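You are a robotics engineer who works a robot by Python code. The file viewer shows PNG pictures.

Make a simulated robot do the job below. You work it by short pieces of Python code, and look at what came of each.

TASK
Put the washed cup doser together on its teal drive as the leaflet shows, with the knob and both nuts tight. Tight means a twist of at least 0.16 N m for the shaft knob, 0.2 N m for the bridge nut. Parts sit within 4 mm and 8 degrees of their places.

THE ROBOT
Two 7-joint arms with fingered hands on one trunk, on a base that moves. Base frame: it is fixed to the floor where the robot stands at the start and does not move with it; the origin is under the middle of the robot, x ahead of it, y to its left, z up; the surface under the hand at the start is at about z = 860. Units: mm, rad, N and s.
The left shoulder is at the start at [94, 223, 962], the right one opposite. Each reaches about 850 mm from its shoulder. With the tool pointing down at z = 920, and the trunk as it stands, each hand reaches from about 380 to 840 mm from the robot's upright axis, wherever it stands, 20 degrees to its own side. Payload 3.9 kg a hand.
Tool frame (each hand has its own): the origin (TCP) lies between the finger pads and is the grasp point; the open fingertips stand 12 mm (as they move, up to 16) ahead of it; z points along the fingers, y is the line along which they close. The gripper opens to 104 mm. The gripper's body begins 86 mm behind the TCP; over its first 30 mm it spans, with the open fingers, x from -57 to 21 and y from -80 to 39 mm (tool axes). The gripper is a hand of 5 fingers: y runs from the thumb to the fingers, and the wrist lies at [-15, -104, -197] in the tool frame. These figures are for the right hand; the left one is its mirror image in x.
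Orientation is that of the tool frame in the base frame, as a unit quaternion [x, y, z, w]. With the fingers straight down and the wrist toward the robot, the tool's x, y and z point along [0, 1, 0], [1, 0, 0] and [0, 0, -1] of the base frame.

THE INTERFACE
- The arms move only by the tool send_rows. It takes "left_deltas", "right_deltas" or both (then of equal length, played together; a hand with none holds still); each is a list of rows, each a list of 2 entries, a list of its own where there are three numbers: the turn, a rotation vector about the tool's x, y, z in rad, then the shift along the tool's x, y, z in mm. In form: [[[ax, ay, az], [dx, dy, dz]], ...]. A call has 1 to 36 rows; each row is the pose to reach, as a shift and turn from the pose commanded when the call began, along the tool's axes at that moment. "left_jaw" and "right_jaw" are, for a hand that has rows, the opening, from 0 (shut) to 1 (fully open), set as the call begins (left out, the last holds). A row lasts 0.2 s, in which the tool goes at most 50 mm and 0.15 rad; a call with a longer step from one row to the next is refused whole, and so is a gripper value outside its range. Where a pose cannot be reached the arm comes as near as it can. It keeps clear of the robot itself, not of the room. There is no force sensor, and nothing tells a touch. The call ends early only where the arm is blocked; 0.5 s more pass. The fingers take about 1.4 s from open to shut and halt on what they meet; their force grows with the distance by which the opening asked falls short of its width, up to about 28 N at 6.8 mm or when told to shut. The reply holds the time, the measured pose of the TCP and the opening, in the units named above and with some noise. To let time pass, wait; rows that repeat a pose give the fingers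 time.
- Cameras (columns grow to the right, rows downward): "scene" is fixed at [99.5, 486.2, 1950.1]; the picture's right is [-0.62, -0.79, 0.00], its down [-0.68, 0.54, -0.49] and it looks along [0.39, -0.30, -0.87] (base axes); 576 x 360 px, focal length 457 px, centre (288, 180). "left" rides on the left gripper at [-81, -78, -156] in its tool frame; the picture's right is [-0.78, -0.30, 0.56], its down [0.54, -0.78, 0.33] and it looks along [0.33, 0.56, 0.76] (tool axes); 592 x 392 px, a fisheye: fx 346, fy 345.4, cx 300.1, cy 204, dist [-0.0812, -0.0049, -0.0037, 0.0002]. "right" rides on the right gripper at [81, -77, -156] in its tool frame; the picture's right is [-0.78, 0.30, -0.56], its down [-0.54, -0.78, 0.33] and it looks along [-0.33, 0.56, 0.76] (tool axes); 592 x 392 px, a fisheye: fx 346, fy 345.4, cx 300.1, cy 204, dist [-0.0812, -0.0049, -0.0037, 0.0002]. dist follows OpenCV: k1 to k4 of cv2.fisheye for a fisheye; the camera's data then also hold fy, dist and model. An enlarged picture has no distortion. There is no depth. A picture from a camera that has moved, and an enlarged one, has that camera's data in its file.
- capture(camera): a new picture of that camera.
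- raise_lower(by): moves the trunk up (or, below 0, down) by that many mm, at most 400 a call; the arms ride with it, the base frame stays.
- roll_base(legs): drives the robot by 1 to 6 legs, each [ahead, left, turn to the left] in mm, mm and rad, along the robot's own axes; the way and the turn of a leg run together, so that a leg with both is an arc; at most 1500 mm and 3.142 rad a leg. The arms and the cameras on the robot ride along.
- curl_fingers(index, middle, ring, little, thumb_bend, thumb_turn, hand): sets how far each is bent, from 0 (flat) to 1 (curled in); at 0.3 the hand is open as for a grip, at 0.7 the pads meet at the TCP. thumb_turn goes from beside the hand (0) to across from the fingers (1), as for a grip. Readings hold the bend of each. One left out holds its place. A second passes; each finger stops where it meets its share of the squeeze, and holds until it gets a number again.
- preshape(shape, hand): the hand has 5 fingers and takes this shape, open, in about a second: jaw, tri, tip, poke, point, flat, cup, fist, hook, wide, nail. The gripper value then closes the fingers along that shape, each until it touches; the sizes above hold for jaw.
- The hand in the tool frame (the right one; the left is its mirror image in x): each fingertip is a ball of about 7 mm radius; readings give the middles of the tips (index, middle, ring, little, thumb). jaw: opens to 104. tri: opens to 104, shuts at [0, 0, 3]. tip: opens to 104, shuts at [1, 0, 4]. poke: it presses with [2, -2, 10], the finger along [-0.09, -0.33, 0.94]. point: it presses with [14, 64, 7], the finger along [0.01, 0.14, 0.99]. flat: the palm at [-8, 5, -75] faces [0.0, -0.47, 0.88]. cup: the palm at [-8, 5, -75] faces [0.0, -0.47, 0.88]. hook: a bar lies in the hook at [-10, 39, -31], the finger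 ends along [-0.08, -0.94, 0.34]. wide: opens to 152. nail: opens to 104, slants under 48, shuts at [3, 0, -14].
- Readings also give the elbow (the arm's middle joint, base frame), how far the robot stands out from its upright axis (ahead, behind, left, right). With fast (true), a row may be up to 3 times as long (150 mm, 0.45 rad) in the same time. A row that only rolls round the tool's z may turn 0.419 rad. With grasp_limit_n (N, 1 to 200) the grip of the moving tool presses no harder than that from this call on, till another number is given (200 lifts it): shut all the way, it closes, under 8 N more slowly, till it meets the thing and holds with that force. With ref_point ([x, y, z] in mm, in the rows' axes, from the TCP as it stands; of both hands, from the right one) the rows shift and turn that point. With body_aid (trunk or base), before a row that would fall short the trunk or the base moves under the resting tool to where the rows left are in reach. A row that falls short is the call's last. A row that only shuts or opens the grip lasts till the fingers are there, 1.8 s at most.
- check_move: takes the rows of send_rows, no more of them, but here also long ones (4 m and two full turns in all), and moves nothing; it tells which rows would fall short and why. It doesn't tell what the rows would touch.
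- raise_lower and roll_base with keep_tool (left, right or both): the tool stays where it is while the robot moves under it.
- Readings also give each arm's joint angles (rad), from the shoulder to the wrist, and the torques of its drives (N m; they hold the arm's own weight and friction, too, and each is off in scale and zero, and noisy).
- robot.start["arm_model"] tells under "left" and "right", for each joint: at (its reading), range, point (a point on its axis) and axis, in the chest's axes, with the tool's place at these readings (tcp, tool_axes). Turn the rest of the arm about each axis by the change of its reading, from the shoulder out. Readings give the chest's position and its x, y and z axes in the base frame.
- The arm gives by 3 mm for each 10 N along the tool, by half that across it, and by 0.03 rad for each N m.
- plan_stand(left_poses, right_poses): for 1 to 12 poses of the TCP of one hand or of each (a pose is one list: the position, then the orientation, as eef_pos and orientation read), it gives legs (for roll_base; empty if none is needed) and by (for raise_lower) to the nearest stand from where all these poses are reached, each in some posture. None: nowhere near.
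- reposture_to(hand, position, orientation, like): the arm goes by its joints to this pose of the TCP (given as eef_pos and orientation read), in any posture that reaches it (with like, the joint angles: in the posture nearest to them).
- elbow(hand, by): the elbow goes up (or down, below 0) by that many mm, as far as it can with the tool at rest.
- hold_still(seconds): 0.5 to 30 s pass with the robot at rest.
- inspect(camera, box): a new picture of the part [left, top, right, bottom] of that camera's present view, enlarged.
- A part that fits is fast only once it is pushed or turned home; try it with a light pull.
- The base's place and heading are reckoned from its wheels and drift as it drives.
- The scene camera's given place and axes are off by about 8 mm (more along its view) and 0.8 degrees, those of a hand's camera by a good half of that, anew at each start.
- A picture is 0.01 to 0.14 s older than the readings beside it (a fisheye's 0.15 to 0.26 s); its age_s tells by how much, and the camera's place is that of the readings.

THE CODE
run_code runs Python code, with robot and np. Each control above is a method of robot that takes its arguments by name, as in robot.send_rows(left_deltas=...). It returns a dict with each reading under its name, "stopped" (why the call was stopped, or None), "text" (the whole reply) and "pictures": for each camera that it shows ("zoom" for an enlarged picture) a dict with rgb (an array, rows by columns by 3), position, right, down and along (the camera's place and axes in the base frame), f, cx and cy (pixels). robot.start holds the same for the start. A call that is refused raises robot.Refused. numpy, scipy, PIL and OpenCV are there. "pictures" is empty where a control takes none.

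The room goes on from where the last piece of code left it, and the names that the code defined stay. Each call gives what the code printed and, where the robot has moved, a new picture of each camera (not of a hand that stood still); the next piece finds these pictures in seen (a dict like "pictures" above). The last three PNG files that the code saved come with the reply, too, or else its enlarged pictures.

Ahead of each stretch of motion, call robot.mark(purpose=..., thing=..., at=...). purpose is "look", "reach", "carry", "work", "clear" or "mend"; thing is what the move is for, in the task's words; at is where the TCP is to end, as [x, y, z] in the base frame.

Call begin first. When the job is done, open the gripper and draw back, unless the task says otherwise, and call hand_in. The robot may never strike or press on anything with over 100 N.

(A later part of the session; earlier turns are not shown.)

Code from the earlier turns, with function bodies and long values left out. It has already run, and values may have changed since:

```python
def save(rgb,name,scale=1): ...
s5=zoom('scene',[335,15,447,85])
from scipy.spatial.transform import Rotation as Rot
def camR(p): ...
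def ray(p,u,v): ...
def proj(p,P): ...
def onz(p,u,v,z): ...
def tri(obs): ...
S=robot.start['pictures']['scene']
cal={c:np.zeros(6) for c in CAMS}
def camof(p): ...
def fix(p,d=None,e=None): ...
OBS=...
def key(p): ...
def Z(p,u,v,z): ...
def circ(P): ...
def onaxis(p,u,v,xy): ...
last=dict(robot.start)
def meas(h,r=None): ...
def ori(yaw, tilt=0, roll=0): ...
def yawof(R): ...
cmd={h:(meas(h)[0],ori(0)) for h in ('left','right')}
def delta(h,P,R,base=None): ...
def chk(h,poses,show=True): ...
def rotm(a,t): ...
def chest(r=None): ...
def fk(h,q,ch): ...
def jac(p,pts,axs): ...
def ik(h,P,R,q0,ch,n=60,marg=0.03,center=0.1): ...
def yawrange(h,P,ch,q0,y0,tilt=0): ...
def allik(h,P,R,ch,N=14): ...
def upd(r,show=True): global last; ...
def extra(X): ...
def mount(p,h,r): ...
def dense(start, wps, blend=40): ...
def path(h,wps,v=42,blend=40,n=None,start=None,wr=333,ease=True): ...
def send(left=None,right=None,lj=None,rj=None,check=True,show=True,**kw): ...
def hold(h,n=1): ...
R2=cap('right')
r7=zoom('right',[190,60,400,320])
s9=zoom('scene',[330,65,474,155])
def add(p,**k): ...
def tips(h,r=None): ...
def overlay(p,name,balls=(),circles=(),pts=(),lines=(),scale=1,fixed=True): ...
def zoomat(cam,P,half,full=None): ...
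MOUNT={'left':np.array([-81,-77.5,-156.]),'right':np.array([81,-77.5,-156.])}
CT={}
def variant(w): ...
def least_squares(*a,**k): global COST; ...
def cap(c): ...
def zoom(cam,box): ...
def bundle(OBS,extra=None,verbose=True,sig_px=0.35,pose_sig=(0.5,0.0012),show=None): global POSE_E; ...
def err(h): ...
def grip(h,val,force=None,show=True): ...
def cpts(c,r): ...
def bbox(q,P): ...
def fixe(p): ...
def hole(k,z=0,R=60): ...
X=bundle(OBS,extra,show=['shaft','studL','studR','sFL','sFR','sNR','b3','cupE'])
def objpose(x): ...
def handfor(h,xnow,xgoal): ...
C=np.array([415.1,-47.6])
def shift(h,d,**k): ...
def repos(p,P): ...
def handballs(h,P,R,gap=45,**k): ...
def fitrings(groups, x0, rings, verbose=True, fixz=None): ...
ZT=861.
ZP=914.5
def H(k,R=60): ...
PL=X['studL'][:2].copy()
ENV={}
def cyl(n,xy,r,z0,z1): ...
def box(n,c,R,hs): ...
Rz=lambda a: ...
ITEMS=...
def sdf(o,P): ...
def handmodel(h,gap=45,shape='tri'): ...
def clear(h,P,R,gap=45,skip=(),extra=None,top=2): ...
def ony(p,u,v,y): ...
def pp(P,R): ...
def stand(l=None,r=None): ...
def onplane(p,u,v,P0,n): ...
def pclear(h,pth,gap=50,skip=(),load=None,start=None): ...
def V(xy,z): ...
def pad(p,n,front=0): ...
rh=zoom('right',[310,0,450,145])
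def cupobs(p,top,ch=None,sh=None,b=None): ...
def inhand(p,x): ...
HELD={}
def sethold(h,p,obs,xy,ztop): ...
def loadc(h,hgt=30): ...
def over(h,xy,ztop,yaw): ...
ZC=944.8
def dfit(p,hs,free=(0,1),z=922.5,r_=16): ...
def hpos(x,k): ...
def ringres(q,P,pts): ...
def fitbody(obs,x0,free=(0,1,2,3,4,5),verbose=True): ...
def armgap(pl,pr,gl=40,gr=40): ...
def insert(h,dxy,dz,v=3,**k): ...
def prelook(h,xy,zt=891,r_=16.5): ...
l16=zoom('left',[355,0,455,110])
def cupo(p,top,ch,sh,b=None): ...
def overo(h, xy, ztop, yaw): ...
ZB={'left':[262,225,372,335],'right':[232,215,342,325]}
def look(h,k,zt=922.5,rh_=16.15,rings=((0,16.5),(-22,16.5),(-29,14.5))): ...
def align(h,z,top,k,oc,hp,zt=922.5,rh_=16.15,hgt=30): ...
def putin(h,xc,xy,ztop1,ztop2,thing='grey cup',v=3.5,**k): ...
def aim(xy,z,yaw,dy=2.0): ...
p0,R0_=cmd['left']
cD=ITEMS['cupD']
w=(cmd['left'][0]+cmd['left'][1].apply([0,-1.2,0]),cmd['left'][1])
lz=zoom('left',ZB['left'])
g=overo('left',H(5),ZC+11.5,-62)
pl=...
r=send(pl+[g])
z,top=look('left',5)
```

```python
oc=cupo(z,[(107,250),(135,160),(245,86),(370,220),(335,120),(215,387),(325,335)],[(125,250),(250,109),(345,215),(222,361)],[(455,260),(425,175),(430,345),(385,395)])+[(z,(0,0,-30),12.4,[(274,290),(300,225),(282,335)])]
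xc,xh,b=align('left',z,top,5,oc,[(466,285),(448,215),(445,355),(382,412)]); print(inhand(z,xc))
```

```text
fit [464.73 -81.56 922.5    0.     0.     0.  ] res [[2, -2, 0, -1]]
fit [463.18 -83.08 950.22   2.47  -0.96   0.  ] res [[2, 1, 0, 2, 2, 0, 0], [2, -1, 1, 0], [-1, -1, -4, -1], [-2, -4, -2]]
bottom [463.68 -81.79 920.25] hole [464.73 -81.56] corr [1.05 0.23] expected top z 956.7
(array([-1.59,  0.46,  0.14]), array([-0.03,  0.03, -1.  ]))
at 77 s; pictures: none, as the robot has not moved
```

```python
r=putin('left',xc,xh[:2],949,946,show=False)
cyl('c5',H(5),16.5,ZP,945)
p0,R0_=cmd['left']
PARKL=((560,380,1080),ori(0))
pl=hold('left',2)+path('left',[(p0+[0,0,125],R0_),((480,120,1085),ori(-28)),PARKL],blend=[30,60],v=45)
assert pclear('left',pl,46,skip=('c5','disc','drive','table'))>3
robot.mark(purpose='clear',thing='grey cup',at=list(PARKL[0]))
r=send(pl,lj=0.44)
sd_=zoomat('scene',V(C,930),42); overlay(sd_,'c.png',circles=[(V(H(k),ZC),16.5) for k in (2,3,4,5)])
b4=Z(rh,150,88,ZT)[:2]; cF=np.array([840.6,-178.5])
stand(r=[(V(cF,886),ori(55)),(V(H(1),940),ori(50))])
stand(r=[(V(cF,886),ori(55)),(V(b4,886),ori(85)),(V(H(1),940),ori(50))])
stand(r=[(V(cF,886),ori(45)),(V(b4,886),ori(75)),(V(H(1),940),ori(50)),(V(X['panhub'],890),ori(-10))])
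```

```text
left 18 rows, clear [(10.0, 'hub', 0), (15.3, 'shaft', 0), (38.8, 'c4', 0), (45.9, 'studL', 8)]
clock 83.3 stopped None base [-3.3, 0.7, -0.0] chest [59.2, 1.0, 972.3]
left [ 561.   378.7 1079.9] err [ 1.  -1.3 -0.1] [ 0.   -0.16 -0.16] gap 45.3 q [ 2.51  1.   -1.44  1.39 -1.6   1.69 -2.76]
right [ 520.2 -273.  1036.5] err [-2.8 -1.  -3.5] [0.01 0.26 0.26] gap 45.5 q [ 2.23  1.01 -1.11  1.65 -1.4   1.66 -2.95]
legs: [[150.0, -75.0, 0.0], [0.0, 0.0, 0.262]]
by: 100.0
legs: [[150.0, -75.0, 0.0], [0.0, 0.0, 0.262]]
by: 100.0
legs: [[150.0, -75.0, 0.0], [0.0, 0.0, 0.262]]
by: 100.0
at 83 s; pictures: scene, left, c.png
```

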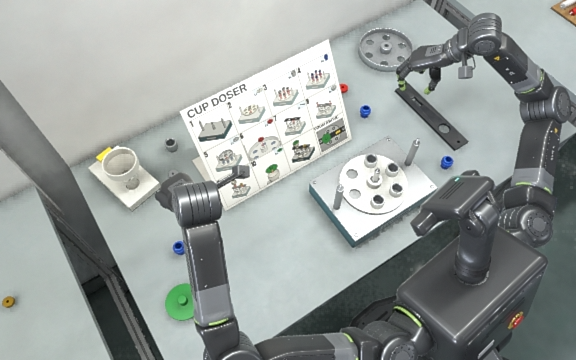

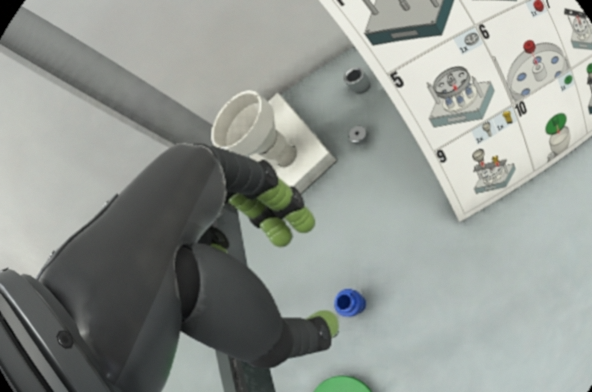

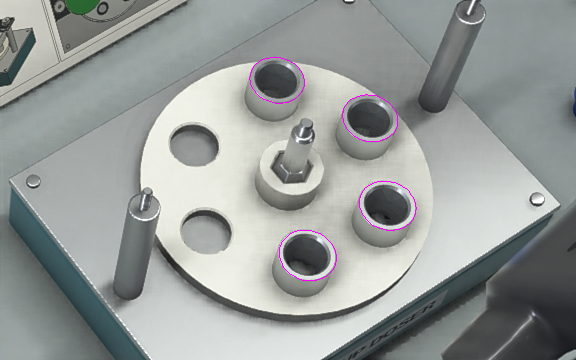

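```python
def resync(hs=('left','right'),r=None):
    # after a move of trunk or base: take the commanded pose from the readings, less the last known error
    for h in hs:
        P,R=meas(h,r); cmd[h]=(P.copy(),R)
robot.mark(purpose='reach',thing='grey cup behind the leaflet',at=[520,-273,1137])
e0={h:err(h) for h in ('left','right')}
r=upd(robot.raise_lower(by=100)); print(r['chest axes'],r['trunk travel left (down, up)'],r['stands out'],e0)
```

```text
clock 85.1 stopped None base [-3.3, 0.7, -0.0] chest [11.1, 0.9, 1081.1]
left [ 561.1  378.7 1177.2] err [ 1.1 -1.3 97.2] [0.41 0.08 0.  ] gap 45.3 q [ 2.11  0.9  -1.18  1.25 -1.78  1.72 -2.83]
right [ 512.3 -272.6 1152.8] err [-10.7  -0.6 112.8] [ 0.2  -1.29 -0.41] gap 45.5 q [ 1.93  0.91 -0.97  1.54 -1.53  1.69 -3.01]
[[0.9906, 0.0, -0.1366], [0.0, 1.0, -0.0001], [0.1366, 0.0001, 0.9906]] [-200.0, 191.0] [627.0, 415.0, 539.0, 548.0] {'left': array([ 1. , -1.3, -0.1]), 'right': array([-2.8, -1. , -3.5])}
at 85 s; pictures: scene, right, left
```

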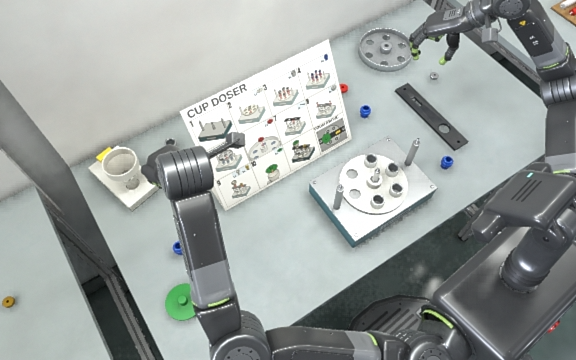

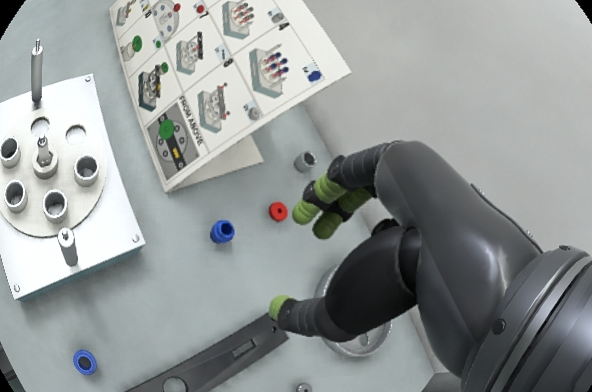

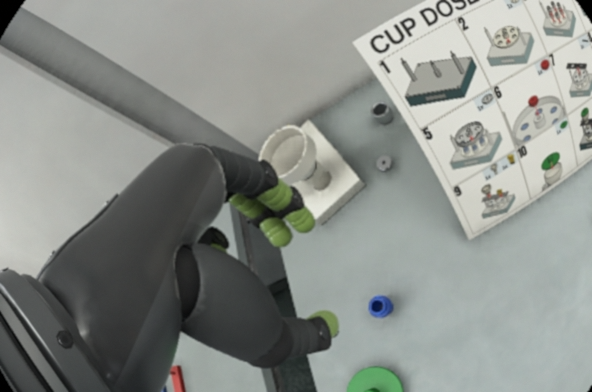

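```python
resync()
sc=zoom('scene',[340,210,576,360])
cp,cR=chest()
def chestlines(cp,cR,z0=-200):
    L=[]
    for z in (81,0,-100,z0): L.append([cp+cR@np.array([x,y,z]) for x,y in [(91,143),(91,-143),(-65,-143),(-65,143),(91,143)]])
    return L
overlay(sc,'a.png',lines=chestlines(cp,cR),scale=1.5)
stand(r=[(V(cF,886),ori(55)),(V(b4,886),ori(85)),(V(H(1),940),ori(50))])
stand(r=[(V(cF,886),ori(55))])
stand(l=[((*ITEMS['cupA'],886),ori(-45)),((*H(0),940),ori(-55))])
```

```text
legs: [[150.0, -75.0, 0.0], [0.0, 0.0, 0.262]]
by: 0.0
legs: [[150.0, 75.0, 0.0], [0.0, 0.0, 0.524]]
by: 0.0
legs: [[150.0, 150.0, 0.0], [0.0, 0.0, -0.524]]
by: 0.0
at 85 s; pictures: scene, a.png
```

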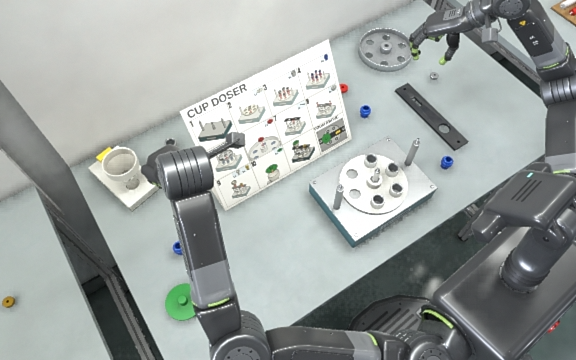

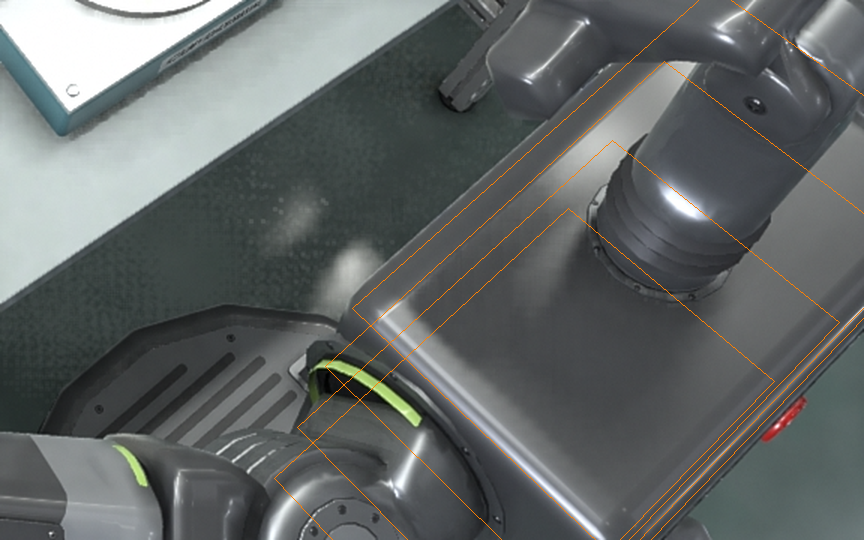

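```python
cp0,cR0=chest(robot.start)
im=S['rgb'][230:360,420:576]; 
q=dict(S); q['rgb']=im; q['cx']=S['cx']-420; q['cy']=S['cy']-230
overlay(q,'a.png',lines=chestlines(cp0,cR0,-150)+[[cp0+cR0@np.array([-70,y,-200]) for y in (-143,143)]],scale=5)
```

```text
at 85 s; pictures: a.png
```

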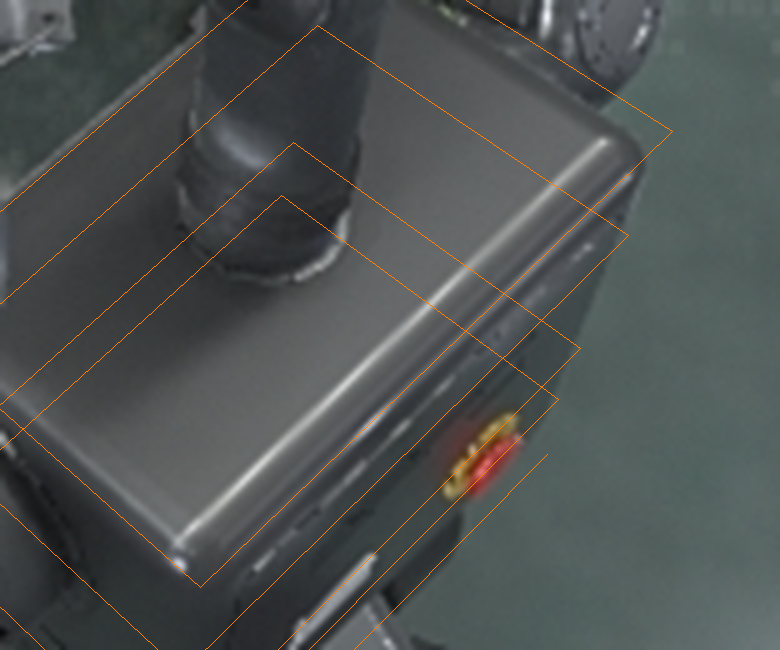

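```python
CH1=(cp-np.array([-3.3,0.7,0]),cR.copy())
def chat(bx,by,hd,CH=None):
    CH=CH or CH1; R=Rz(hd).as_matrix(); return np.array([bx,by,0])+R@CH[0],R@CH[1]
qRf=[1.93,0.91,-0.97,1.54,1.61,-1.69,0.13]
def reach(h,ch,P,R,seed):
    q,e,pts=ik(h,np.array(P,float),R,seed,ch,n=40); return q,e,pts
def chestclear(ch):
    pts=np.array([ch[0]+ch[1]@np.array([x,y,z]) for x in (100,) for y in np.linspace(-150,150,13) for z in (-185,-100,0,80)])
    o=sorted((round(float(sdf(v,pts).min())),n) for n,v in ENV.items())[:3]
    over=max(Rz(4.9).apply(p-[236,0,0])[0] for p in pts if p[2]<900); return o,round(over)
T=[('F',V(cF,886),55),('Fup',V(cF,950),55),('b4',V(b4,886),85),('b4up',V(b4,940),85),('k1',V(H(1),940),50),('k1up',V(H(1),1070),50),('pan',V(X['panhub'],890),0),('b2',V(ITEMS['b2'],886),30),('b3',V(ITEMS['b3'],886),60)]
for st in [(147,-74,15),(130,-130,15),(120,-150,22),(130,-200,25),(160,-120,8)]:
    ch=chat(*st); print(st,chestclear(ch))
    o=[]
    for n,P,y in T:
        q,e,pts=reach('right',ch,P,ori(y),qRf); o.append('%s:%d/%.1f'%(n,e,q[3]))
    print('   ',' '.join(o))
```

```text
(147, -74, 15) ([(23, 'table'), (42, 'drive'), (91, 'disc')], 52)
    F:0/1.2 Fup:0/1.2 b4:0/0.8 b4up:0/0.8 k1:6/2.5 k1up:0/2.3 pan:0/1.7 b2:0/2.3 b3:108/2.5
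(130, -130, 15) ([(23, 'table'), (72, 'drive'), (84, 'b3')], 39)
    F:0/1.1 Fup:0/1.1 b4:0/0.4 b4up:0/0.3 k1:0/2.3 k1up:0/2.1 pan:0/1.7 b2:0/2.3 b3:128/2.5
(120, -150, 22) ([(23, 'table'), (76, 'drive'), (79, 'b3')], 44)
    F:0/1.2 Fup:0/1.2 b4:0/0.6 b4up:0/0.6 k1:0/2.3 k1up:0/2.1 pan:0/1.8 b2:0/2.3 b3:140/2.5
(130, -200, 25) ([(23, 'table'), (66, 'b3'), (83, 'drive')], 63)
    F:0/1.3 Fup:0/1.2 b4:0/0.7 b4up:0/0.6 k1:0/2.2 k1up:0/2.0 pan:0/1.9 b2:0/2.3 b3:161/2.5
(160, -120, 8) ([(23, 'table'), (49, 'drive'), (69, 'b3')], 54)
    F:0/1.1 Fup:0/1.1 b4:0/0.5 b4up:0/0.4 k1:0/2.3 k1up:0/2.1 pan:0/1.7 b2:0/2.3 b3:132/2.5
at 85 s; pictures: none, as the robot has not moved
```

```python
ch=chest(); qR=np.array(last['right_joint angles'])
Pt=np.array([548,-383,1110.]); q,e,pts=ik('right',Pt,ori(30),qRf,ch); print(q,e,pts[3])
for s in np.linspace(0,1,9):
    p,T_,pts,_=fk('right',qR+(q-qR)*s,ch); print('    ',p,T_[:,2],pts[3],pts[5],clear('right',p,Rot.from_matrix(T_))[0])
```

```text
[ 1.97  1.04 -1.18  1.3   1.68 -1.57 -0.2 ] 2.2092906770795482e-13 [ 224.16 -496.17 1129.75]
     [ 511.09 -273.02 1154.57] [ 0.02  0.   -1.  ] [ 255.99 -471.8  1134.89] [ 425.6  -341.48 1349.62] (181.8, 'studR')
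     [ 501.71 -175.54 1228.46] [-0.08  0.64 -0.77] [ 252.17 -475.03 1134.43] [ 432.65 -353.34 1345.32] (194.7, 'studR')
     [ 491.31 -148.41 1351.52] [-0.22  0.97 -0.12] [ 248.3  -478.21 1133.91] [ 439.15 -365.67 1340.72] (262.3, 'leaf')
     [ 514.97 -209.22 1464.31] [-0.17  0.76  0.63] [ 244.39 -481.34 1133.34] [ 445.08 -378.46 1335.82] (308.6, 'leaf')
     [ 577.38 -323.36 1501.66] [0.16 0.15 0.98] [ 240.43 -484.41 1132.72] [ 450.4  -391.68 1330.64] (284.5, 'wall')
     [ 646.76 -426.25 1438.59] [ 0.58 -0.45  0.68] [ 236.43 -487.44 1132.06] [ 455.09 -405.3  1325.18] (217.2, 'wall')
     [ 677.45 -466.76 1308.7 ] [ 0.76 -0.65 -0.05] [ 232.38 -490.4  1131.34] [ 459.12 -419.29 1319.46] (187.2, 'wall')
     [ 642.02 -439.46 1180.2 ] [ 0.53 -0.4  -0.74] [ 228.29 -493.32 1130.57] [ 462.46 -433.61 1313.49] (218.9, 'wall')
     [ 548. -383. 1110.] [ 0. -0. -1.] [ 224.16 -496.17 1129.75] [ 465.09 -448.22 1307.27] (233.9, 'pan')
at 85 s; pictures: none, as the robot has not moved
```

```python
robot.mark(purpose='reach',thing='grey cup behind the leaflet',at=Pt.tolist())
try:
    r=robot.reposture_to(hand='right',position=Pt.tolist(),orientation=ori(30).as_quat().tolist(),like=q.tolist())
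    cmd['right']=(Pt.copy(),ori(30)); upd(r)
except robot.Refused as e: print('refused',e)
```

```text
clock 93.0 stopped None base [-3.3, 0.7, -0.0] chest [10.4, 0.9, 1081.0]
left [ 559.4  379.3 1180.5] err [-1.7  0.6  3.3] [-0.08 -0.08 -0.  ] gap 45.3 q [ 2.11  0.9  -1.17  1.26 -1.78  1.72 -2.83]
right [ 548.3 -382.4 1110. ] err [0.3 0.6 0. ] [-0.21 -0.14 -0.1 ] gap 45.6 q [ 1.93  1.03 -1.12  1.3   1.66 -1.59 -0.19]
at 93 s; pictures: scene, right
```

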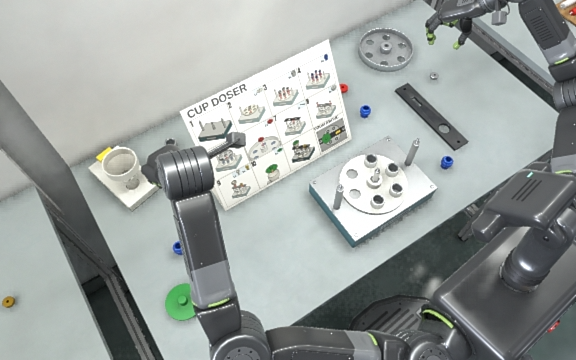

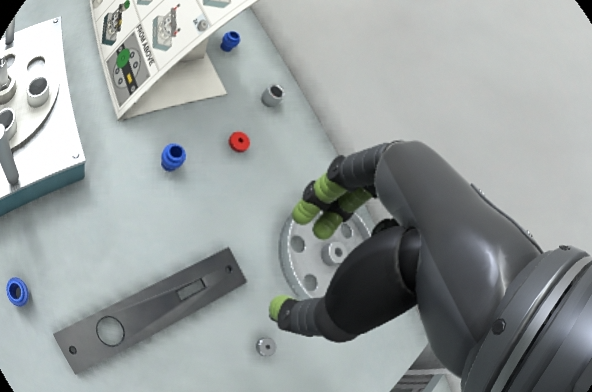

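```python
R7=cap('right'); ra=zoom('right',[105,10,305,190]); rb=zoom('right',[40,200,290,392]); rc=zoom('right',[235,200,395,370])
```

```text
at 93 s; pictures: 273_zoom.png, 274_zoom.png, 275_zoom.png
```

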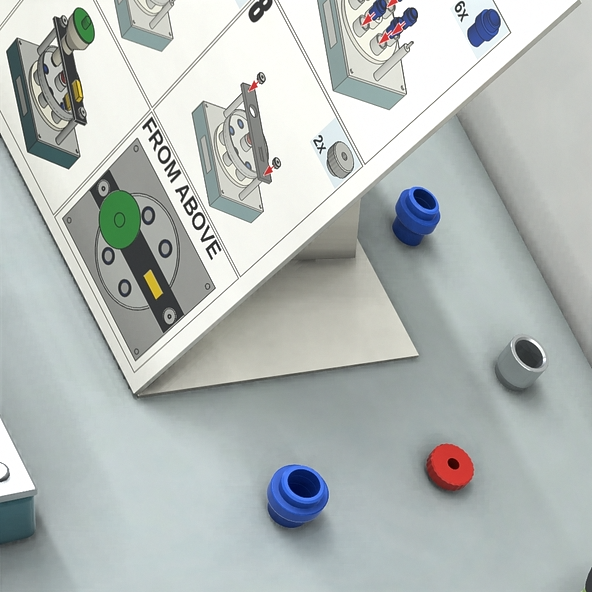

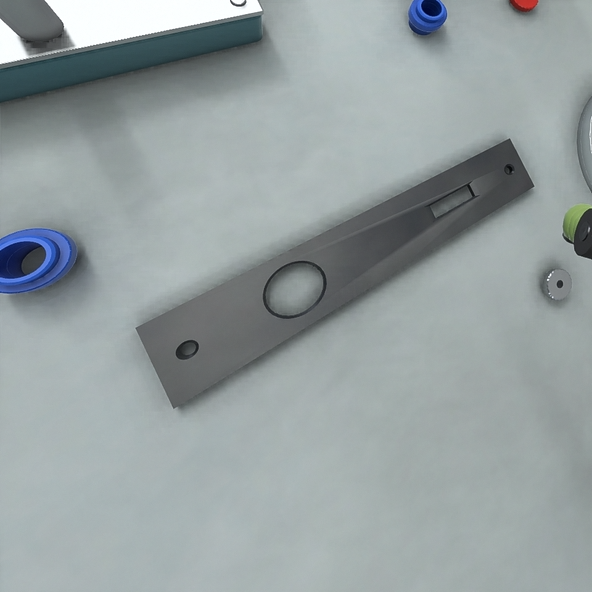

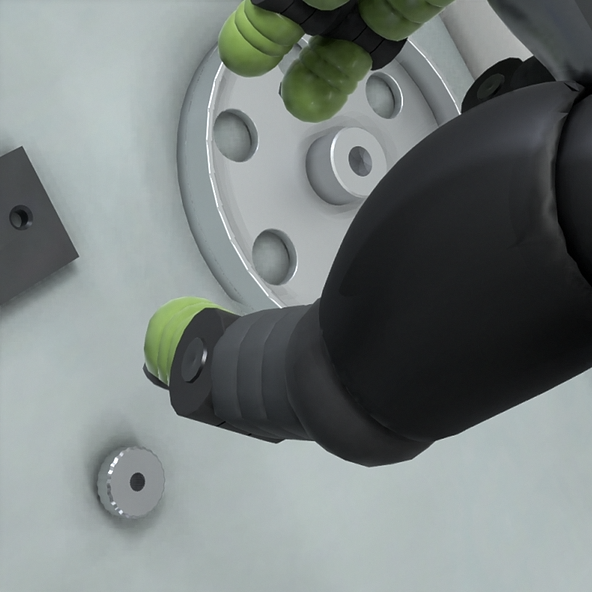

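```python
add(ra,b4=(421,199),cupF=(529,352),red=(453,463),b2=(303,484),leafBR=(135,395),footR=(419,355))
add(rh,cupF=(386,314),red=(306,514),footR=(202,313),b2=(143,535)); add(r7,cupF=(444,183),footR=(336,182))
add(rb,brhole=(187,349),brround=(294,289),brhole2=(509,169),nutR=(560,284)); add(s9,brhole2=(298,96))
add(rc,panhub=(360,160),nutR=(137,482),brhole2=(21,217)); add(l16,nutL=(216,444))
OBS.pop('b4')
_extra1=extra
def extra(X): return _extra1(X)+[(X['cupF'][2]-X['cupB'][2])/.2,(X['cupE'][2]-X['cupB'][2])/.2,(X['b2'][2]-X['b1'][2])/.2,(X['brhole'][2]-X['brhole2'][2])/.2,(X['brhole'][2]-X['brround'][2])/.2]
calold={k:v.copy() for k,v in cal.items()}
X=bundle(OBS,extra,pose_sig=(0.9,0.0015),show=['shaft','studL','studR','sFL','cupF','red','b2','b3','b1','panhub','nutR','nutL','brhole','brhole2','brround','footR','leafBR','funnel'])
print({k:(cal[k]-calold[k])[:3] for k in cal})
def Z(p,u,v,z): return onz(fixe(p),u,v,z)
b4=Z(ra,421,199,X['b2'][2])[:2]; print('b4',b4,'strut',Z(ra,355,257,864),Z(ra,300,260,864),'wall',Z(ra,458,115,ZT),Z(ra,592,375,ZT))
print('bridge',[Z(rb,*uv,X['brhole'][2])[:2] for uv in [(136,328),(174,408),(510,138),(534,186),(429,207),(470,183),(478,196),(437,220)]])
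for z_ in (866,869): 
    P=[Z(rc,*uv,z_) for uv in [(235,135),(274,256),(384,94)]]+[Z(s5,*uv,z_) for uv in [(180,138),(263,114),(342,157),(338,225),(173,206)]]; print(circ(P[:3]),circ(P[3:]),[round(np.degrees(np.arctan2(*(p[:2]-circ(P[:3] if i<3 else P[3:])[0])[::-1]))%60,1) for i,p in enumerate(P)])
```

```text
cost 94.3
scene [ 0.24  3.04 -3.49] [ 0.43  0.11 -0.12] sd [2.56 2.6  2.06]
left [-1.34 -2.97  6.03] [-0.33  0.23  0.02] sd [0.75 0.76 1.35]
right [-4.07  1.42 -7.77] [-0.12  0.14 -0.04] sd [0.82 0.78 1.42]
sFL [514.06  68.43 915.4 ] res [0.1 0.2 0.4 0.8 0.1 0.4]
shaft [414.98 -47.51 993.62] res [0.1 0.  0.2 0. ]
studL [ 424.93   70.05 1029.03] res [0.2 0.1 0.6 0.2 0.2]
studR [ 404.93 -165.1  1028.98] res [0.6 0.1 0.8 0.8 0.4 0.4]
red [ 734.34 -232.28  874.3 ] res [0.2 0.1 0.9 0.4 0.2]
nutL [790.31 338.92 875.42] res [0.2 0.2 0.2 0.2 0. ]
nutR [ 595.48 -491.58  875.4 ] res [0.3 0.4 0.1 0.2]
b1 [590.91 438.75 895.08] res [0.2 0.7 1.4]
b3 [ 352.24 -274.33  895.16] res [0.4 0.5 0.4 0.4]
panhub [ 770.9  -449.87  889.49] res [0.1 0.3 0.1]
leafBR [ 579.34 -129.67  863.12] res [0.3 0.2 0.8 0.5 0.5 0.3]
funnel [821.09 442.24 997.38] res [0.4 0.7 1.1 0.2 0.1]
brhole [ 380.91 -360.19  869.63] res [0.3 0.2 0.2 0.2 0.5 0. ]
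b2 [ 620.77 -218.77  895.02] res [0.2 0.4 0.5 0.2]
brround [ 437.59 -365.09  869.63] res [0.2 0.2 0.1]
cupF [ 840.19 -177.87  891.09] res [0.2 0.2 0.1]
footR [ 770.33 -144.94  861.47] res [0.2 0.1 0. ]
brhole2 [ 614.92 -380.41  869.62] res [0.1 0.1 0.1]
{'scene': array([ 0.03,  2.62, -0.19]), 'left': array([0.04, 0.19, 0.19]), 'right': array([-0.47, -0.62,  0.3 ])}
b4 [822.7  -44.39] strut [765.24 -62.74 864.  ] [722.42 -60.15 864.  ] wall [954.93  64.9  861.  ] [ 926.02 -198.74  861.  ]
bridge [array([ 368.47, -333.91]), array([ 364.19, -384.8 ]), array([ 632.28, -356.3 ]), array([ 627.21, -407.23]), array([ 538.03, -368.85]), array([ 577.08, -371.06]), array([ 577.  , -384.51]), array([ 537.95, -381.45])]
(array([ 772.68, -450.63]), np.float64(60.44021105788414), np.float64(3.597477871153387e-11)) (array([ 773.17, -452.11]), np.float64(60.07265023903538), np.float64(0.36927908614968175)) [np.float64(13.2), np.float64(12.3), np.float64(12.6), np.float64(12.6), np.float64(12.7), np.float64(12.4), np.float64(12.2), np.float64(13.4)]
(array([ 770.14, -449.87]), np.float64(59.991157347184554), np.float64(4.339284487286932e-11)) (array([ 771.3 , -449.51]), np.float64(59.90664915505999), np.float64(0.3682586429333199)) [np.float64(13.2), np.float64(12.3), np.float64(12.6), np.float64(12.6), np.float64(12.7), np.float64(12.4), np.float64(12.2), np.float64(13.4)]
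at 93 s; pictures: none, as the robot has not moved
```

```python
ENV['wall']=('box',np.array([945+50,0,1200.]),Rz(-5.1),np.array([50,1500,1200.]))
box('strut',(745,-52,985),Rz(-4.9),(23,10,125)); box('strut2',(765,190,985),Rz(-4.9),(23,10,125))
ITEMS.update(b4=b4,cupF=X['cupF'][:2]); cyl('b4',b4,16.5,ZT,895); cyl('cupF',ITEMS['cupF'],16.5,ZT,891); cyl('pan',X['panhub'],91,ZT,892)
DR=np.zeros(3)  # room = Rz(DR[2]) * reckoned + DR[:2]
def toroom(P): return Rz(DR[2]).apply(np.array(P,float))+[DR[0],DR[1],0]
def torobot(P,R): return Rz(-DR[2]).apply(np.array(P,float)-[DR[0],DR[1],0]),Rz(-DR[2])*R
def meas(h,r=None):
    r=r or last
    return toroom(r[h+'_eef_pos']),Rz(DR[2])*Rot.from_quat(r[h+'_orientation'])
def chest(r=None):
    r=r or last
    return toroom(r['chest position']),Rz(DR[2]).as_matrix()@np.array(r['chest axes'],float).T
def repos(p,P):
    if p['cam']=='scene' or 'given' in p: return p
    p['given']=toroom(p['position'])
    for k in ('right','down','along'): p[k]=Rz(DR[2]).apply(np.array(p[k],float))
    Rt=Rot.from_matrix(camR(p))*CT[p['cam']].inv()
    p['position']=0.6*p['given']+0.4*(toroom(P)+Rt.apply(MOUNT[p['cam']])); p['tcp']=p['position']-Rt.apply(MOUNT[p['cam']]); p['Rt']=Rt
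    return p
def basepose():
    b=last['robot x, y, heading']; return np.array([*toroom([b[0],b[1],0])[:2],np.degrees(b[2])+DR[2]])
def legto(x,y,hd):
    b=basepose(); th=np.radians(hd-b[2]); d=Rz(-b[2]-np.degrees(th)/2).apply([x-b[0],y-b[1],0])[:2]*(1 if abs(th)<1e-6 else (th/2)/np.sin(th/2))
    return [float(d[0]),float(d[1]),float(th)]
def pp(P,R):
    P,R=torobot(P,R); return list(map(float,P))+R.as_quat().tolist()
def drive(legs,**k):
    b0=basepose(); r=robot.roll_base(legs=legs,**k); upd(r,False); b1=basepose(); dR=Rz(b1[2]-b0[2])
    for h in ('left','right'):
        if k.get('keep_tool') not in (h,'both'): cmd[h]=(V(b1,0)+dR.apply(cmd[h][0]-V(b0,0)),dR*cmd[h][1])
    upd(r); print(b1); 
    if r['stopped']: print(r['text'])
    return r
leg=legto(128,-185,25); print(leg)
robot.mark(purpose='reach',thing='grey cup behind the leaflet',at=[790,-300,1110])
r=drive([leg])
```

```text
[88.69676570985465, -211.38960351102446, 0.4363323129985824]
clock 95.2 stopped None base [130.8, -185.7, 0.422] chest [144.0, -184.8, 1082.0]
left [ 487.5  389.3 1181.6] err [-3.36 -1.01  4.4 ] [-0.24 -0.3   0.32] gap 45.3 q [ 2.11  0.9  -1.17  1.25 -1.78  1.72 -2.83]
right [ 792.3 -309.6 1109.1] err [ 1.41  0.33 -0.9 ] [-0.25 -0.04  0.18] gap 45.6 q [ 1.93  1.03 -1.12  1.3   1.66 -1.59 -0.19]
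[ 130.8  -185.7    24.18]
at 95 s; pictures: scene, right, left
```

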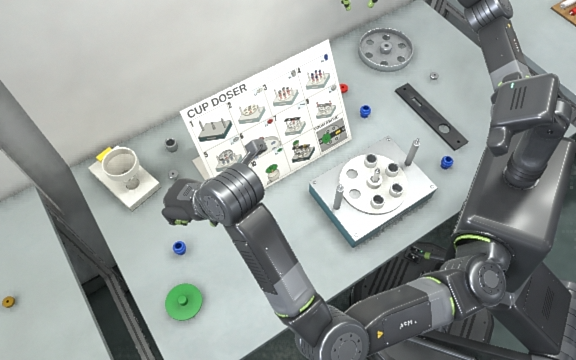

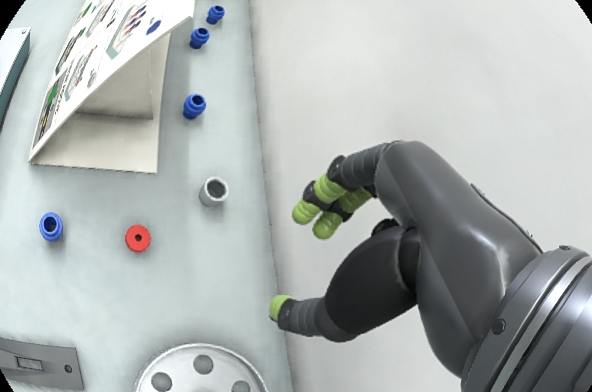

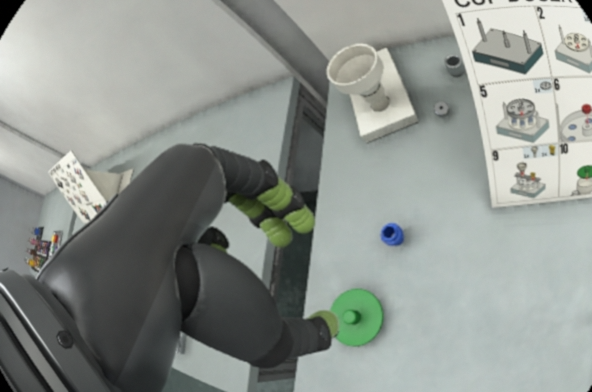

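```python
ra=zoom('right',[15,130,245,270]); rb=zoom('right',[130,0,280,130]); la=zoom('left',[320,30,520,345])
```

```text
at 95 s; pictures: 278_zoom.png, 279_zoom.png, 280_zoom.png
```

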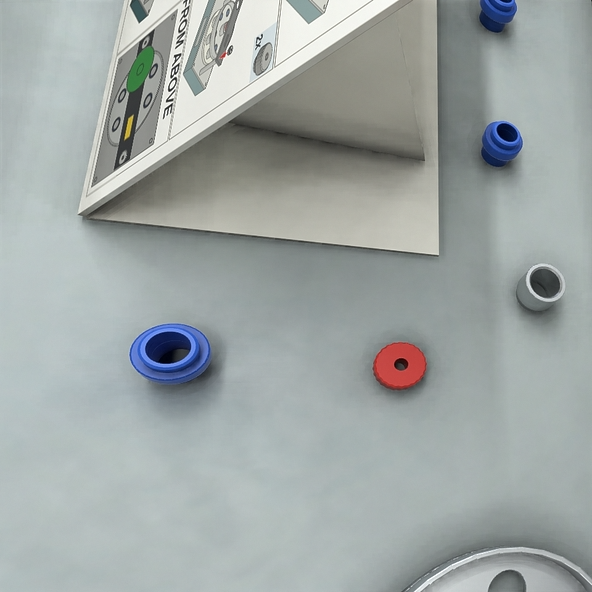

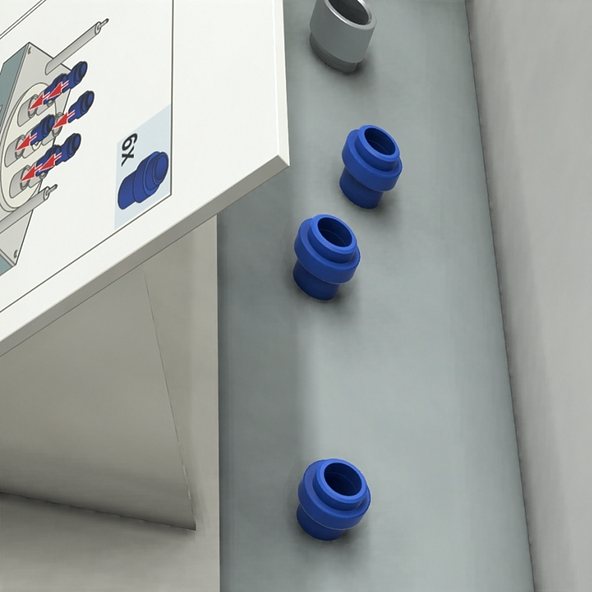

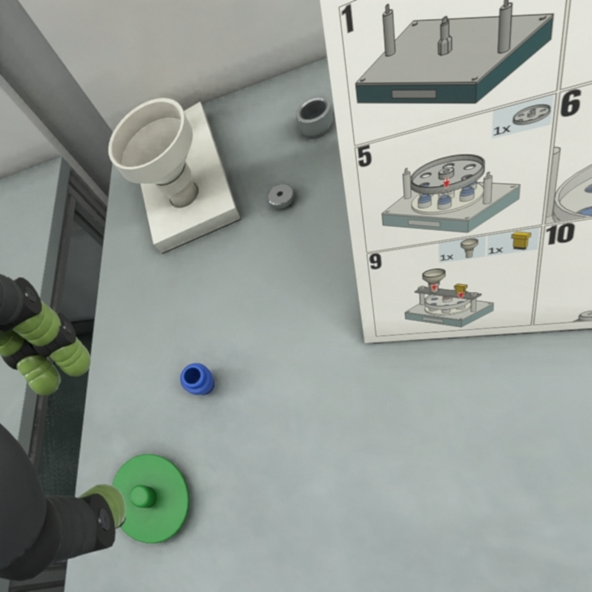

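```python
def register(obs,apply=True,pics=(),rot=True):
    # obs: (pic,room point,u,v); finds the planar shift/turn that brings the measured points onto the map
    global DR
    M=np.array([Z(p,u,v,P[2])[:2] for p,P,u,v in obs]); T_=np.array([o[1][:2] for o in obs])
    m=M.mean(0); t=T_.mean(0); a=M-m; b=T_-t
    th=np.degrees(np.arctan2((a[:,0]*b[:,1]-a[:,1]*b[:,0]).sum(),(a*b).sum())) if rot else 0.
    dR=Rz(th); sh=V(t,0)-dR.apply(V(m,0))
    print('shift at marks',t-m,'turn',round(th,2),'res',(dR.apply(np.c_[M,0*M[:,0]])[:,:2]+sh[:2]-T_).round(1).tolist())
    if apply:
        DR=np.array([*(dR.apply([DR[0],DR[1],0])+sh)[:2],DR[2]+th])
        for h in cmd: cmd[h]=(dR.apply(cmd[h][0])+sh,dR*cmd[h][1])
        for p in {id(p):p for p in [o[0] for o in obs]+list(pics)}.values():
            for k in ('position','given','tcp'): p[k]=dR.apply(p[k])+sh
            for k in ('right','down','along'): p[k]=dR.apply(p[k])
            p['Rt']=dR*p['Rt']
register([(ra,X['b2'],169,346),(ra,X['red'],401,364),(ra,X['cupF'],544,283),(ra,V(b4,895),507,132),(ra,X['footR'],438,255),(la,X['b1'],193,376),(la,X['nutL'],280,193),(la,V(ITEMS['cupA'],891),312,109),(la,X['leafBL'],364,342)],pics=[rb])
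print(DR,basepose())
b5=Z(rb,335,232,895)[:2]; b6=Z(rb,380,141,895)[:2]; print(Z(rb,342,478,895),b5,b6,'wall',Z(rb,467,0,ZT),Z(rb,535,592,ZT),'strut',Z(rb,195,529,864),Z(rb,0,492,864),Z(ra,233,124,864),'lid',Z(la,152,498,865),Z(la,141,497,890))
print('leaf corner',tri([(fix(rb),278,156),(fix(S),331,39),(fix(R2),439,16)]))
```

```text
shift at marks [-4.34  1.19] turn 0.05 res [[1.2, 0.4], [0.4, -0.4], [-1.6, -1.6], [2.4, -1.0], [-1.6, -0.3], [-1.6, -0.2], [-0.2, 0.1], [2.0, 0.8], [-1.0, 2.2]]
[-4.29  0.59  0.05] [ 126.66 -185.01   24.23]
[824.7  -45.07 895.  ] [840.76 106.11] [876.14 184.8 ] wall [984.22 406.25 861.  ] [940.85 -72.75 861.  ] strut [765.41 -63.14 864.  ] [692.68 -57.92 864.  ] [646.37 -54.77 864.  ] lid [472.75 498.52 865.  ] [472.21 499.1  890.  ]
leaf corner (array([ 724.13, -144.  , 1125.33]), [2.26, 2.22, 3.16])
at 95 s; pictures: none, as the robot has not moved
```

```python
ITEMS.update(b4=np.array([823.7,-44.7]),b5=b5,b6=b6,lid=np.array([472.5,498.8]))
for n in ('b4','b5','b6'): cyl(n,ITEMS[n],16.5,ZT,895)
cyl('lid',ITEMS['lid'],48,ZT,868); cyl('lidknob',ITEMS['lid'],11,ZT,892)
box('strut',(720,-57,940),Rz(-4.9),(45,5,80)); box('strutb',(728,-57,1040),Rz(-4.9),(22,5,50))
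box('strut2',(741,192,940),Rz(-4.9),(45,5,80)); box('strut2b',(749,192,1040),Rz(-4.9),(22,5,50))
def armballs(pts):
    el=pts[3]; wr=pts[5]; sh=pts[1]
    c=[el+(wr-el)*t for t in np.linspace(0,1,9)]+[sh+(el-sh)*t for t in np.linspace(0,1,7)]
    return np.array(c),np.array([55,50,45,44,44,44,44,46,50]+[55]*7)
def aclear(pts,top=2):
    c,r_=armballs(pts); return sorted((round(float((sdf(v,c)-r_).min())),n) for n,v in ENV.items())[:top]
def armpath(h,pth,q=None,ch=None):
    q=np.array(last[h+'_joint angles']) if q is None else q; ch=ch or chest(); best=[]
    for i,(P,R) in enumerate(pth):
        q,e,pts=ik(h,P,R,q,ch,n=14,center=0.0); best.append((aclear(pts,1)[0],i,round(e)))
    print('arm',min(best),'end q',q,'elbow',pts[3]); return min(best)[0][0]
cF=ITEMS['cupF']
print([(y,clear('right',*aim(cF,885.5,y,1.5),47,skip=('cupF','table'))) for y in (35,45,55,65)])
g=aim(cF,885.5,52,1.5)
pr=path('right',[((815,-250,990),g[1]),(V(g[0],940),g[1]),g],blend=[50,25],v=36)
pclear('right',pr,47,skip=('cupF','table')); armpath('right',pr)
```

```text
[(35, [(9.7, 'leaf'), (25.7, 'wall')]), (45, [(23.9, 'wall'), (24.6, 'leaf')]), (55, [(23.8, 'wall'), (44.6, 'leaf')]), (65, [(25.2, 'wall'), (65.7, 'leaf')])]
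right 11 rows, clear [(23.7, 'wall', 8), (33.9, 'leaf', 8), (69.2, 'red', 10), (130.6, 'pan', 4)]
arm ((82, 'wall'), 7, 0) end q [ 1.55  0.82 -1.28  1.27  1.45 -1.06 -0.06] elbow [ 576.19 -480.9  1044.29]
at 95 s; pictures: none, as the robot has not moved
```

```python
robot.mark(purpose='reach',thing='grey cup',at=g[0].tolist())
r=send(right=pr)
rz=prelook('right',cF)
```

```text
clock 97.9 stopped None base [130.9, -185.7, 0.422] chest [143.6, -183.2, 1081.5]
left [ 481.39  390.28 1179.7 ] err [-4.86 -1.01  2.5 ] [-0.14 -0.37  0.32] gap 45.3 q [ 2.11  0.9  -1.17  1.26 -1.78  1.72 -2.83]
right [ 842.95 -176.62  885.9 ] err [1.84 0.06 0.4 ] [-0.43  0.15  0.49] gap 45.6 q [ 1.54  0.82 -1.27  1.26  1.46 -1.07 -0.09]
[ 842.66 -176.77  886.  ]
at 98 s; pictures: scene, right, a.png
```

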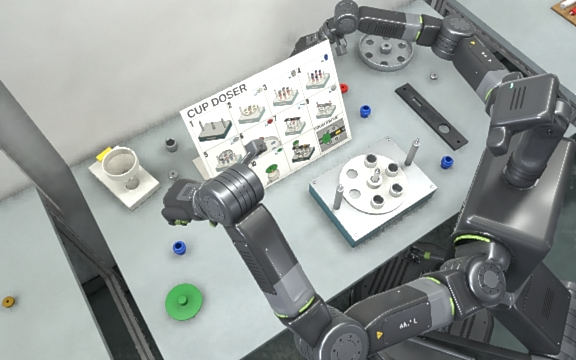

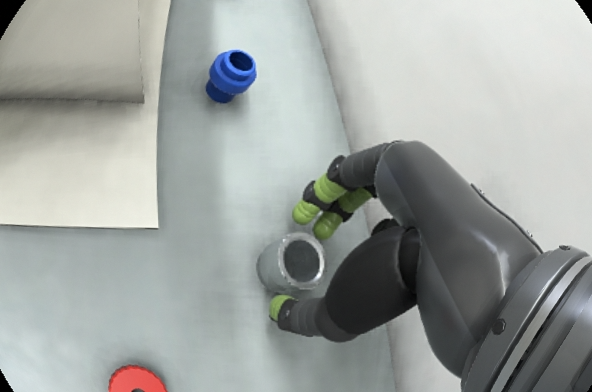

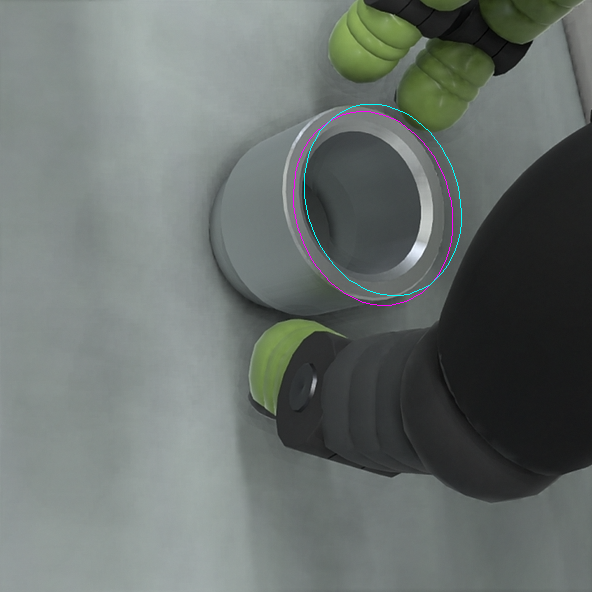

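```python
def centre_grip(h,z,obs,xy,zt,val,force=10,dz=0,want=(0,-1.0)):
    x,_=fitbody(obs,[*xy,zt,0,0,0],free=(0,1)); d=V(x,0)-V(z['tcp']+cmd[h][1].apply([*want,0]),0); d[2]=dz; print('shift',d)
    w=(cmd[h][0]+d,cmd[h][1])
    if np.linalg.norm(d[:2])>2.5:
        send(**{h:[w]},show=False,check=False); n=3
    else: n=4
    r=send(**{h:[w]*n,('lj' if h=='left' else 'rj'):val},grasp_limit_n=force,show=False,check=False); print(r[h+'_finger_gap'],r[h+'_fingertips'],err(h)); return x
x=centre_grip('right',rz,[(rz,(0,0,-0.3),16.45,[282,442,104,300])],cF,891,0.245,dz=-1.5)
ENV.pop('cupF')
def heldlook(h,rings=((0,16.5),(-22,16.5),(-29,14.5))):
    z=zoom(h,ZB[h]); top=z['tcp']+z['Rt'].apply(HELD[h][0]); ax=z['Rt'].apply(HELD[h][1]); overlay(z,'a.png',circles=[(top+ax*d,r_,(0,255,255)) for d,r_ in rings]); print(top); return z,top
HELD['right']=(np.array([0,-1.0,-6.5]),np.array([0,0,-1.]))
z,top=heldlook('right')
```

```text
fit [ 838.42 -176.43  891.      0.      0.      0.  ] res [[0, 0, 1, -1]]
shift [-3.62  1.13 -1.5 ]
27.8 [[8.7, 18.2, 4.3], [-9.4, 20.1, 3.2], [-24.1, -6.7, -62.8], [-36.1, -7.4, -69.2], [-0.1, -21.9, 3.4]] [ 1.26  1.03 -0.  ]
[ 838.17 -176.07  890.67]
at 100 s; pictures: scene, right, a.png
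```

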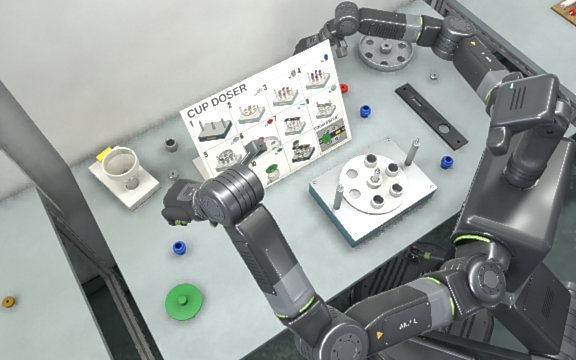

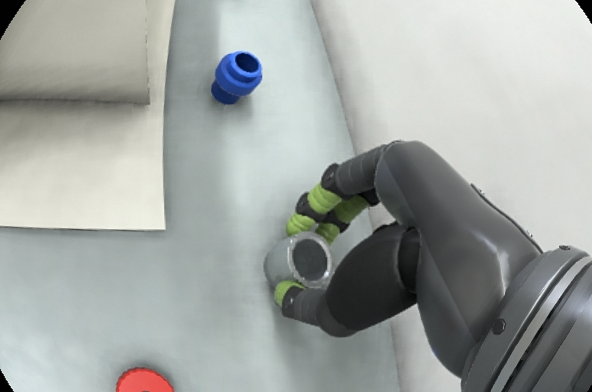

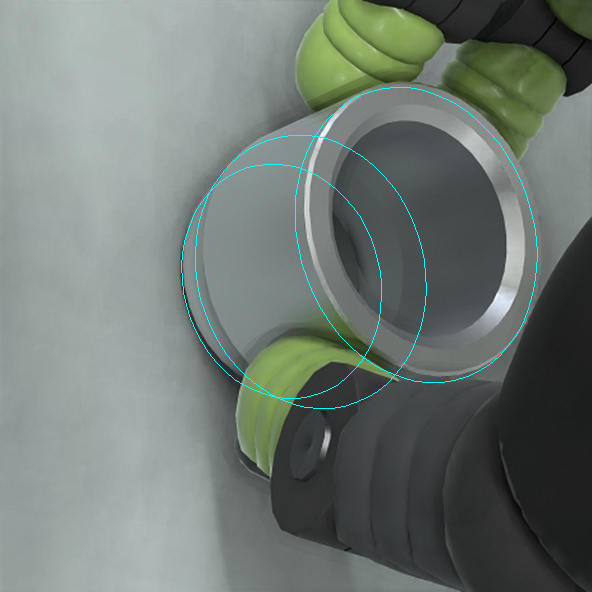

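```python
HELD['right']=(np.array([-0.4,-0.8,-6.5]),np.array([0,0,-1.]))
print([(y,clear('right',V(H(1),940),ori(y),46,skip=('disc','drive'))[0]) for y in range(0,81,10)])
g=overo('right',H(1),ZC+12.5,48)
pr=path('right',[(cmd['right'][0]+[0,0,45],cmd['right'][1]),((790,-275,990),ori(50)),((590,-235,1068),ori(45)),(V(g[0],1066),g[1]),g],blend=[20,60,80,35],v=45)
assert pclear('right',pr,30,skip=('disc','drive','table'),load=loadc('right'))>5; armpath('right',pr)
robot.mark(purpose='carry',thing='grey cup',at=g[0].tolist())
r=send(right=pr+[g]); print(r['right_fingertips'])
z,top=look('right',1)
```

```text
[(0, (8.5, 'c2')), (10, (4.7, 'c2')), (20, (2.6, 'c2')), (30, (2.6, 'c2')), (40, (4.6, 'c2')), (50, (7.4, 'postL')), (60, (2.6, 'postL')), (70, (-0.1, 'postL')), (80, (0.5, 'postL'))]
right 20 rows, clear [(9.3, 'postL', 18), (15.2, 'studL', 18), (17.0, 'c2', 19), (24.9, 'shaft', 18)]
arm ((79, 'studR'), 19, 0) end q [ 1.92  0.22 -1.48  2.21  1.18 -1.57  1.6 ] elbow [ 577.7  -287.15 1147.88]
clock 104.9 stopped None base [130.8, -185.8, 0.422] chest [142.5, -182.8, 1083.6]
left [ 480.79  390.78 1180.3 ] err [-5.46 -0.51  3.1 ] [-0.21 -0.46  0.32] gap 45.3 q [ 2.11  0.9  -1.17  1.26 -1.78  1.72 -2.83]
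right [420.3   13.73 948.5 ] err [-0.13  0.69 -2.3 ] [-0.08 -0.21  0.47] gap 27.0 q [ 1.91  0.23 -1.49  2.22  1.17 -1.56  1.59]
[[8.4, 17.8, 3.0], [-8.8, 19.4, 3.8], [-24.1, -5.2, -65.7], [-37.0, -5.0, -69.7], [-0.1, -21.9, 3.4]]
held top [420.02  12.43 955.48] hole [420.19  12.18] diff [-0.18  0.25] given-pos [-0.02 -0.3   0.32]
at 105 s; pictures: scene, right, a.png, b.png
```

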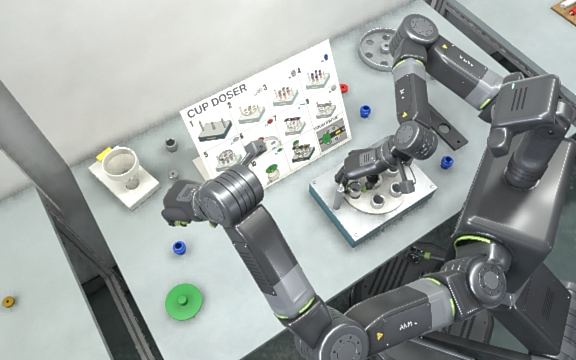

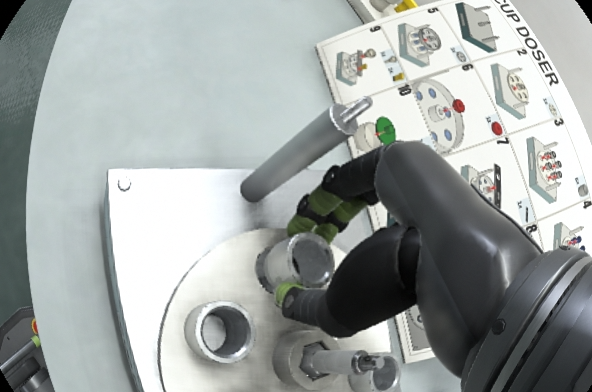

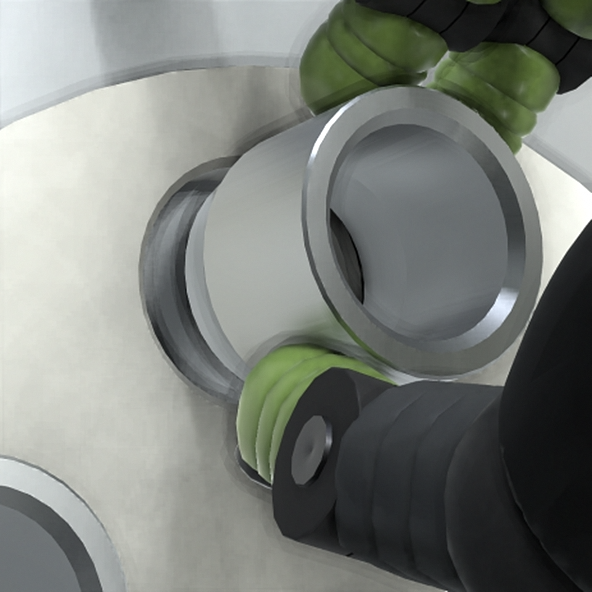

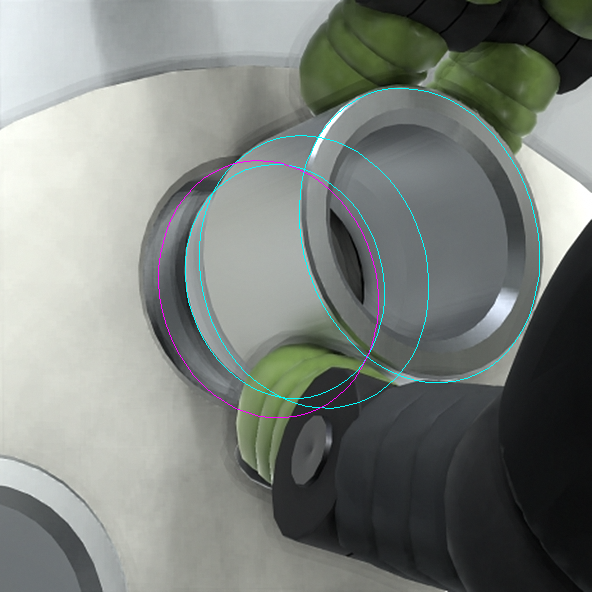

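```python
zw=zoom('right',[105,80,415,390]); overlay(zw,'c.png',circles=[(V(H(2),ZC),16.45),(V(PL,ZP),9),(V(C,942.5),19)],pts=[X['sNL'],X['studL'],X['shaft']]); save(zw['rgb'],'d.png')
```

```text
at 105 s; pictures: c.png, d.png
```

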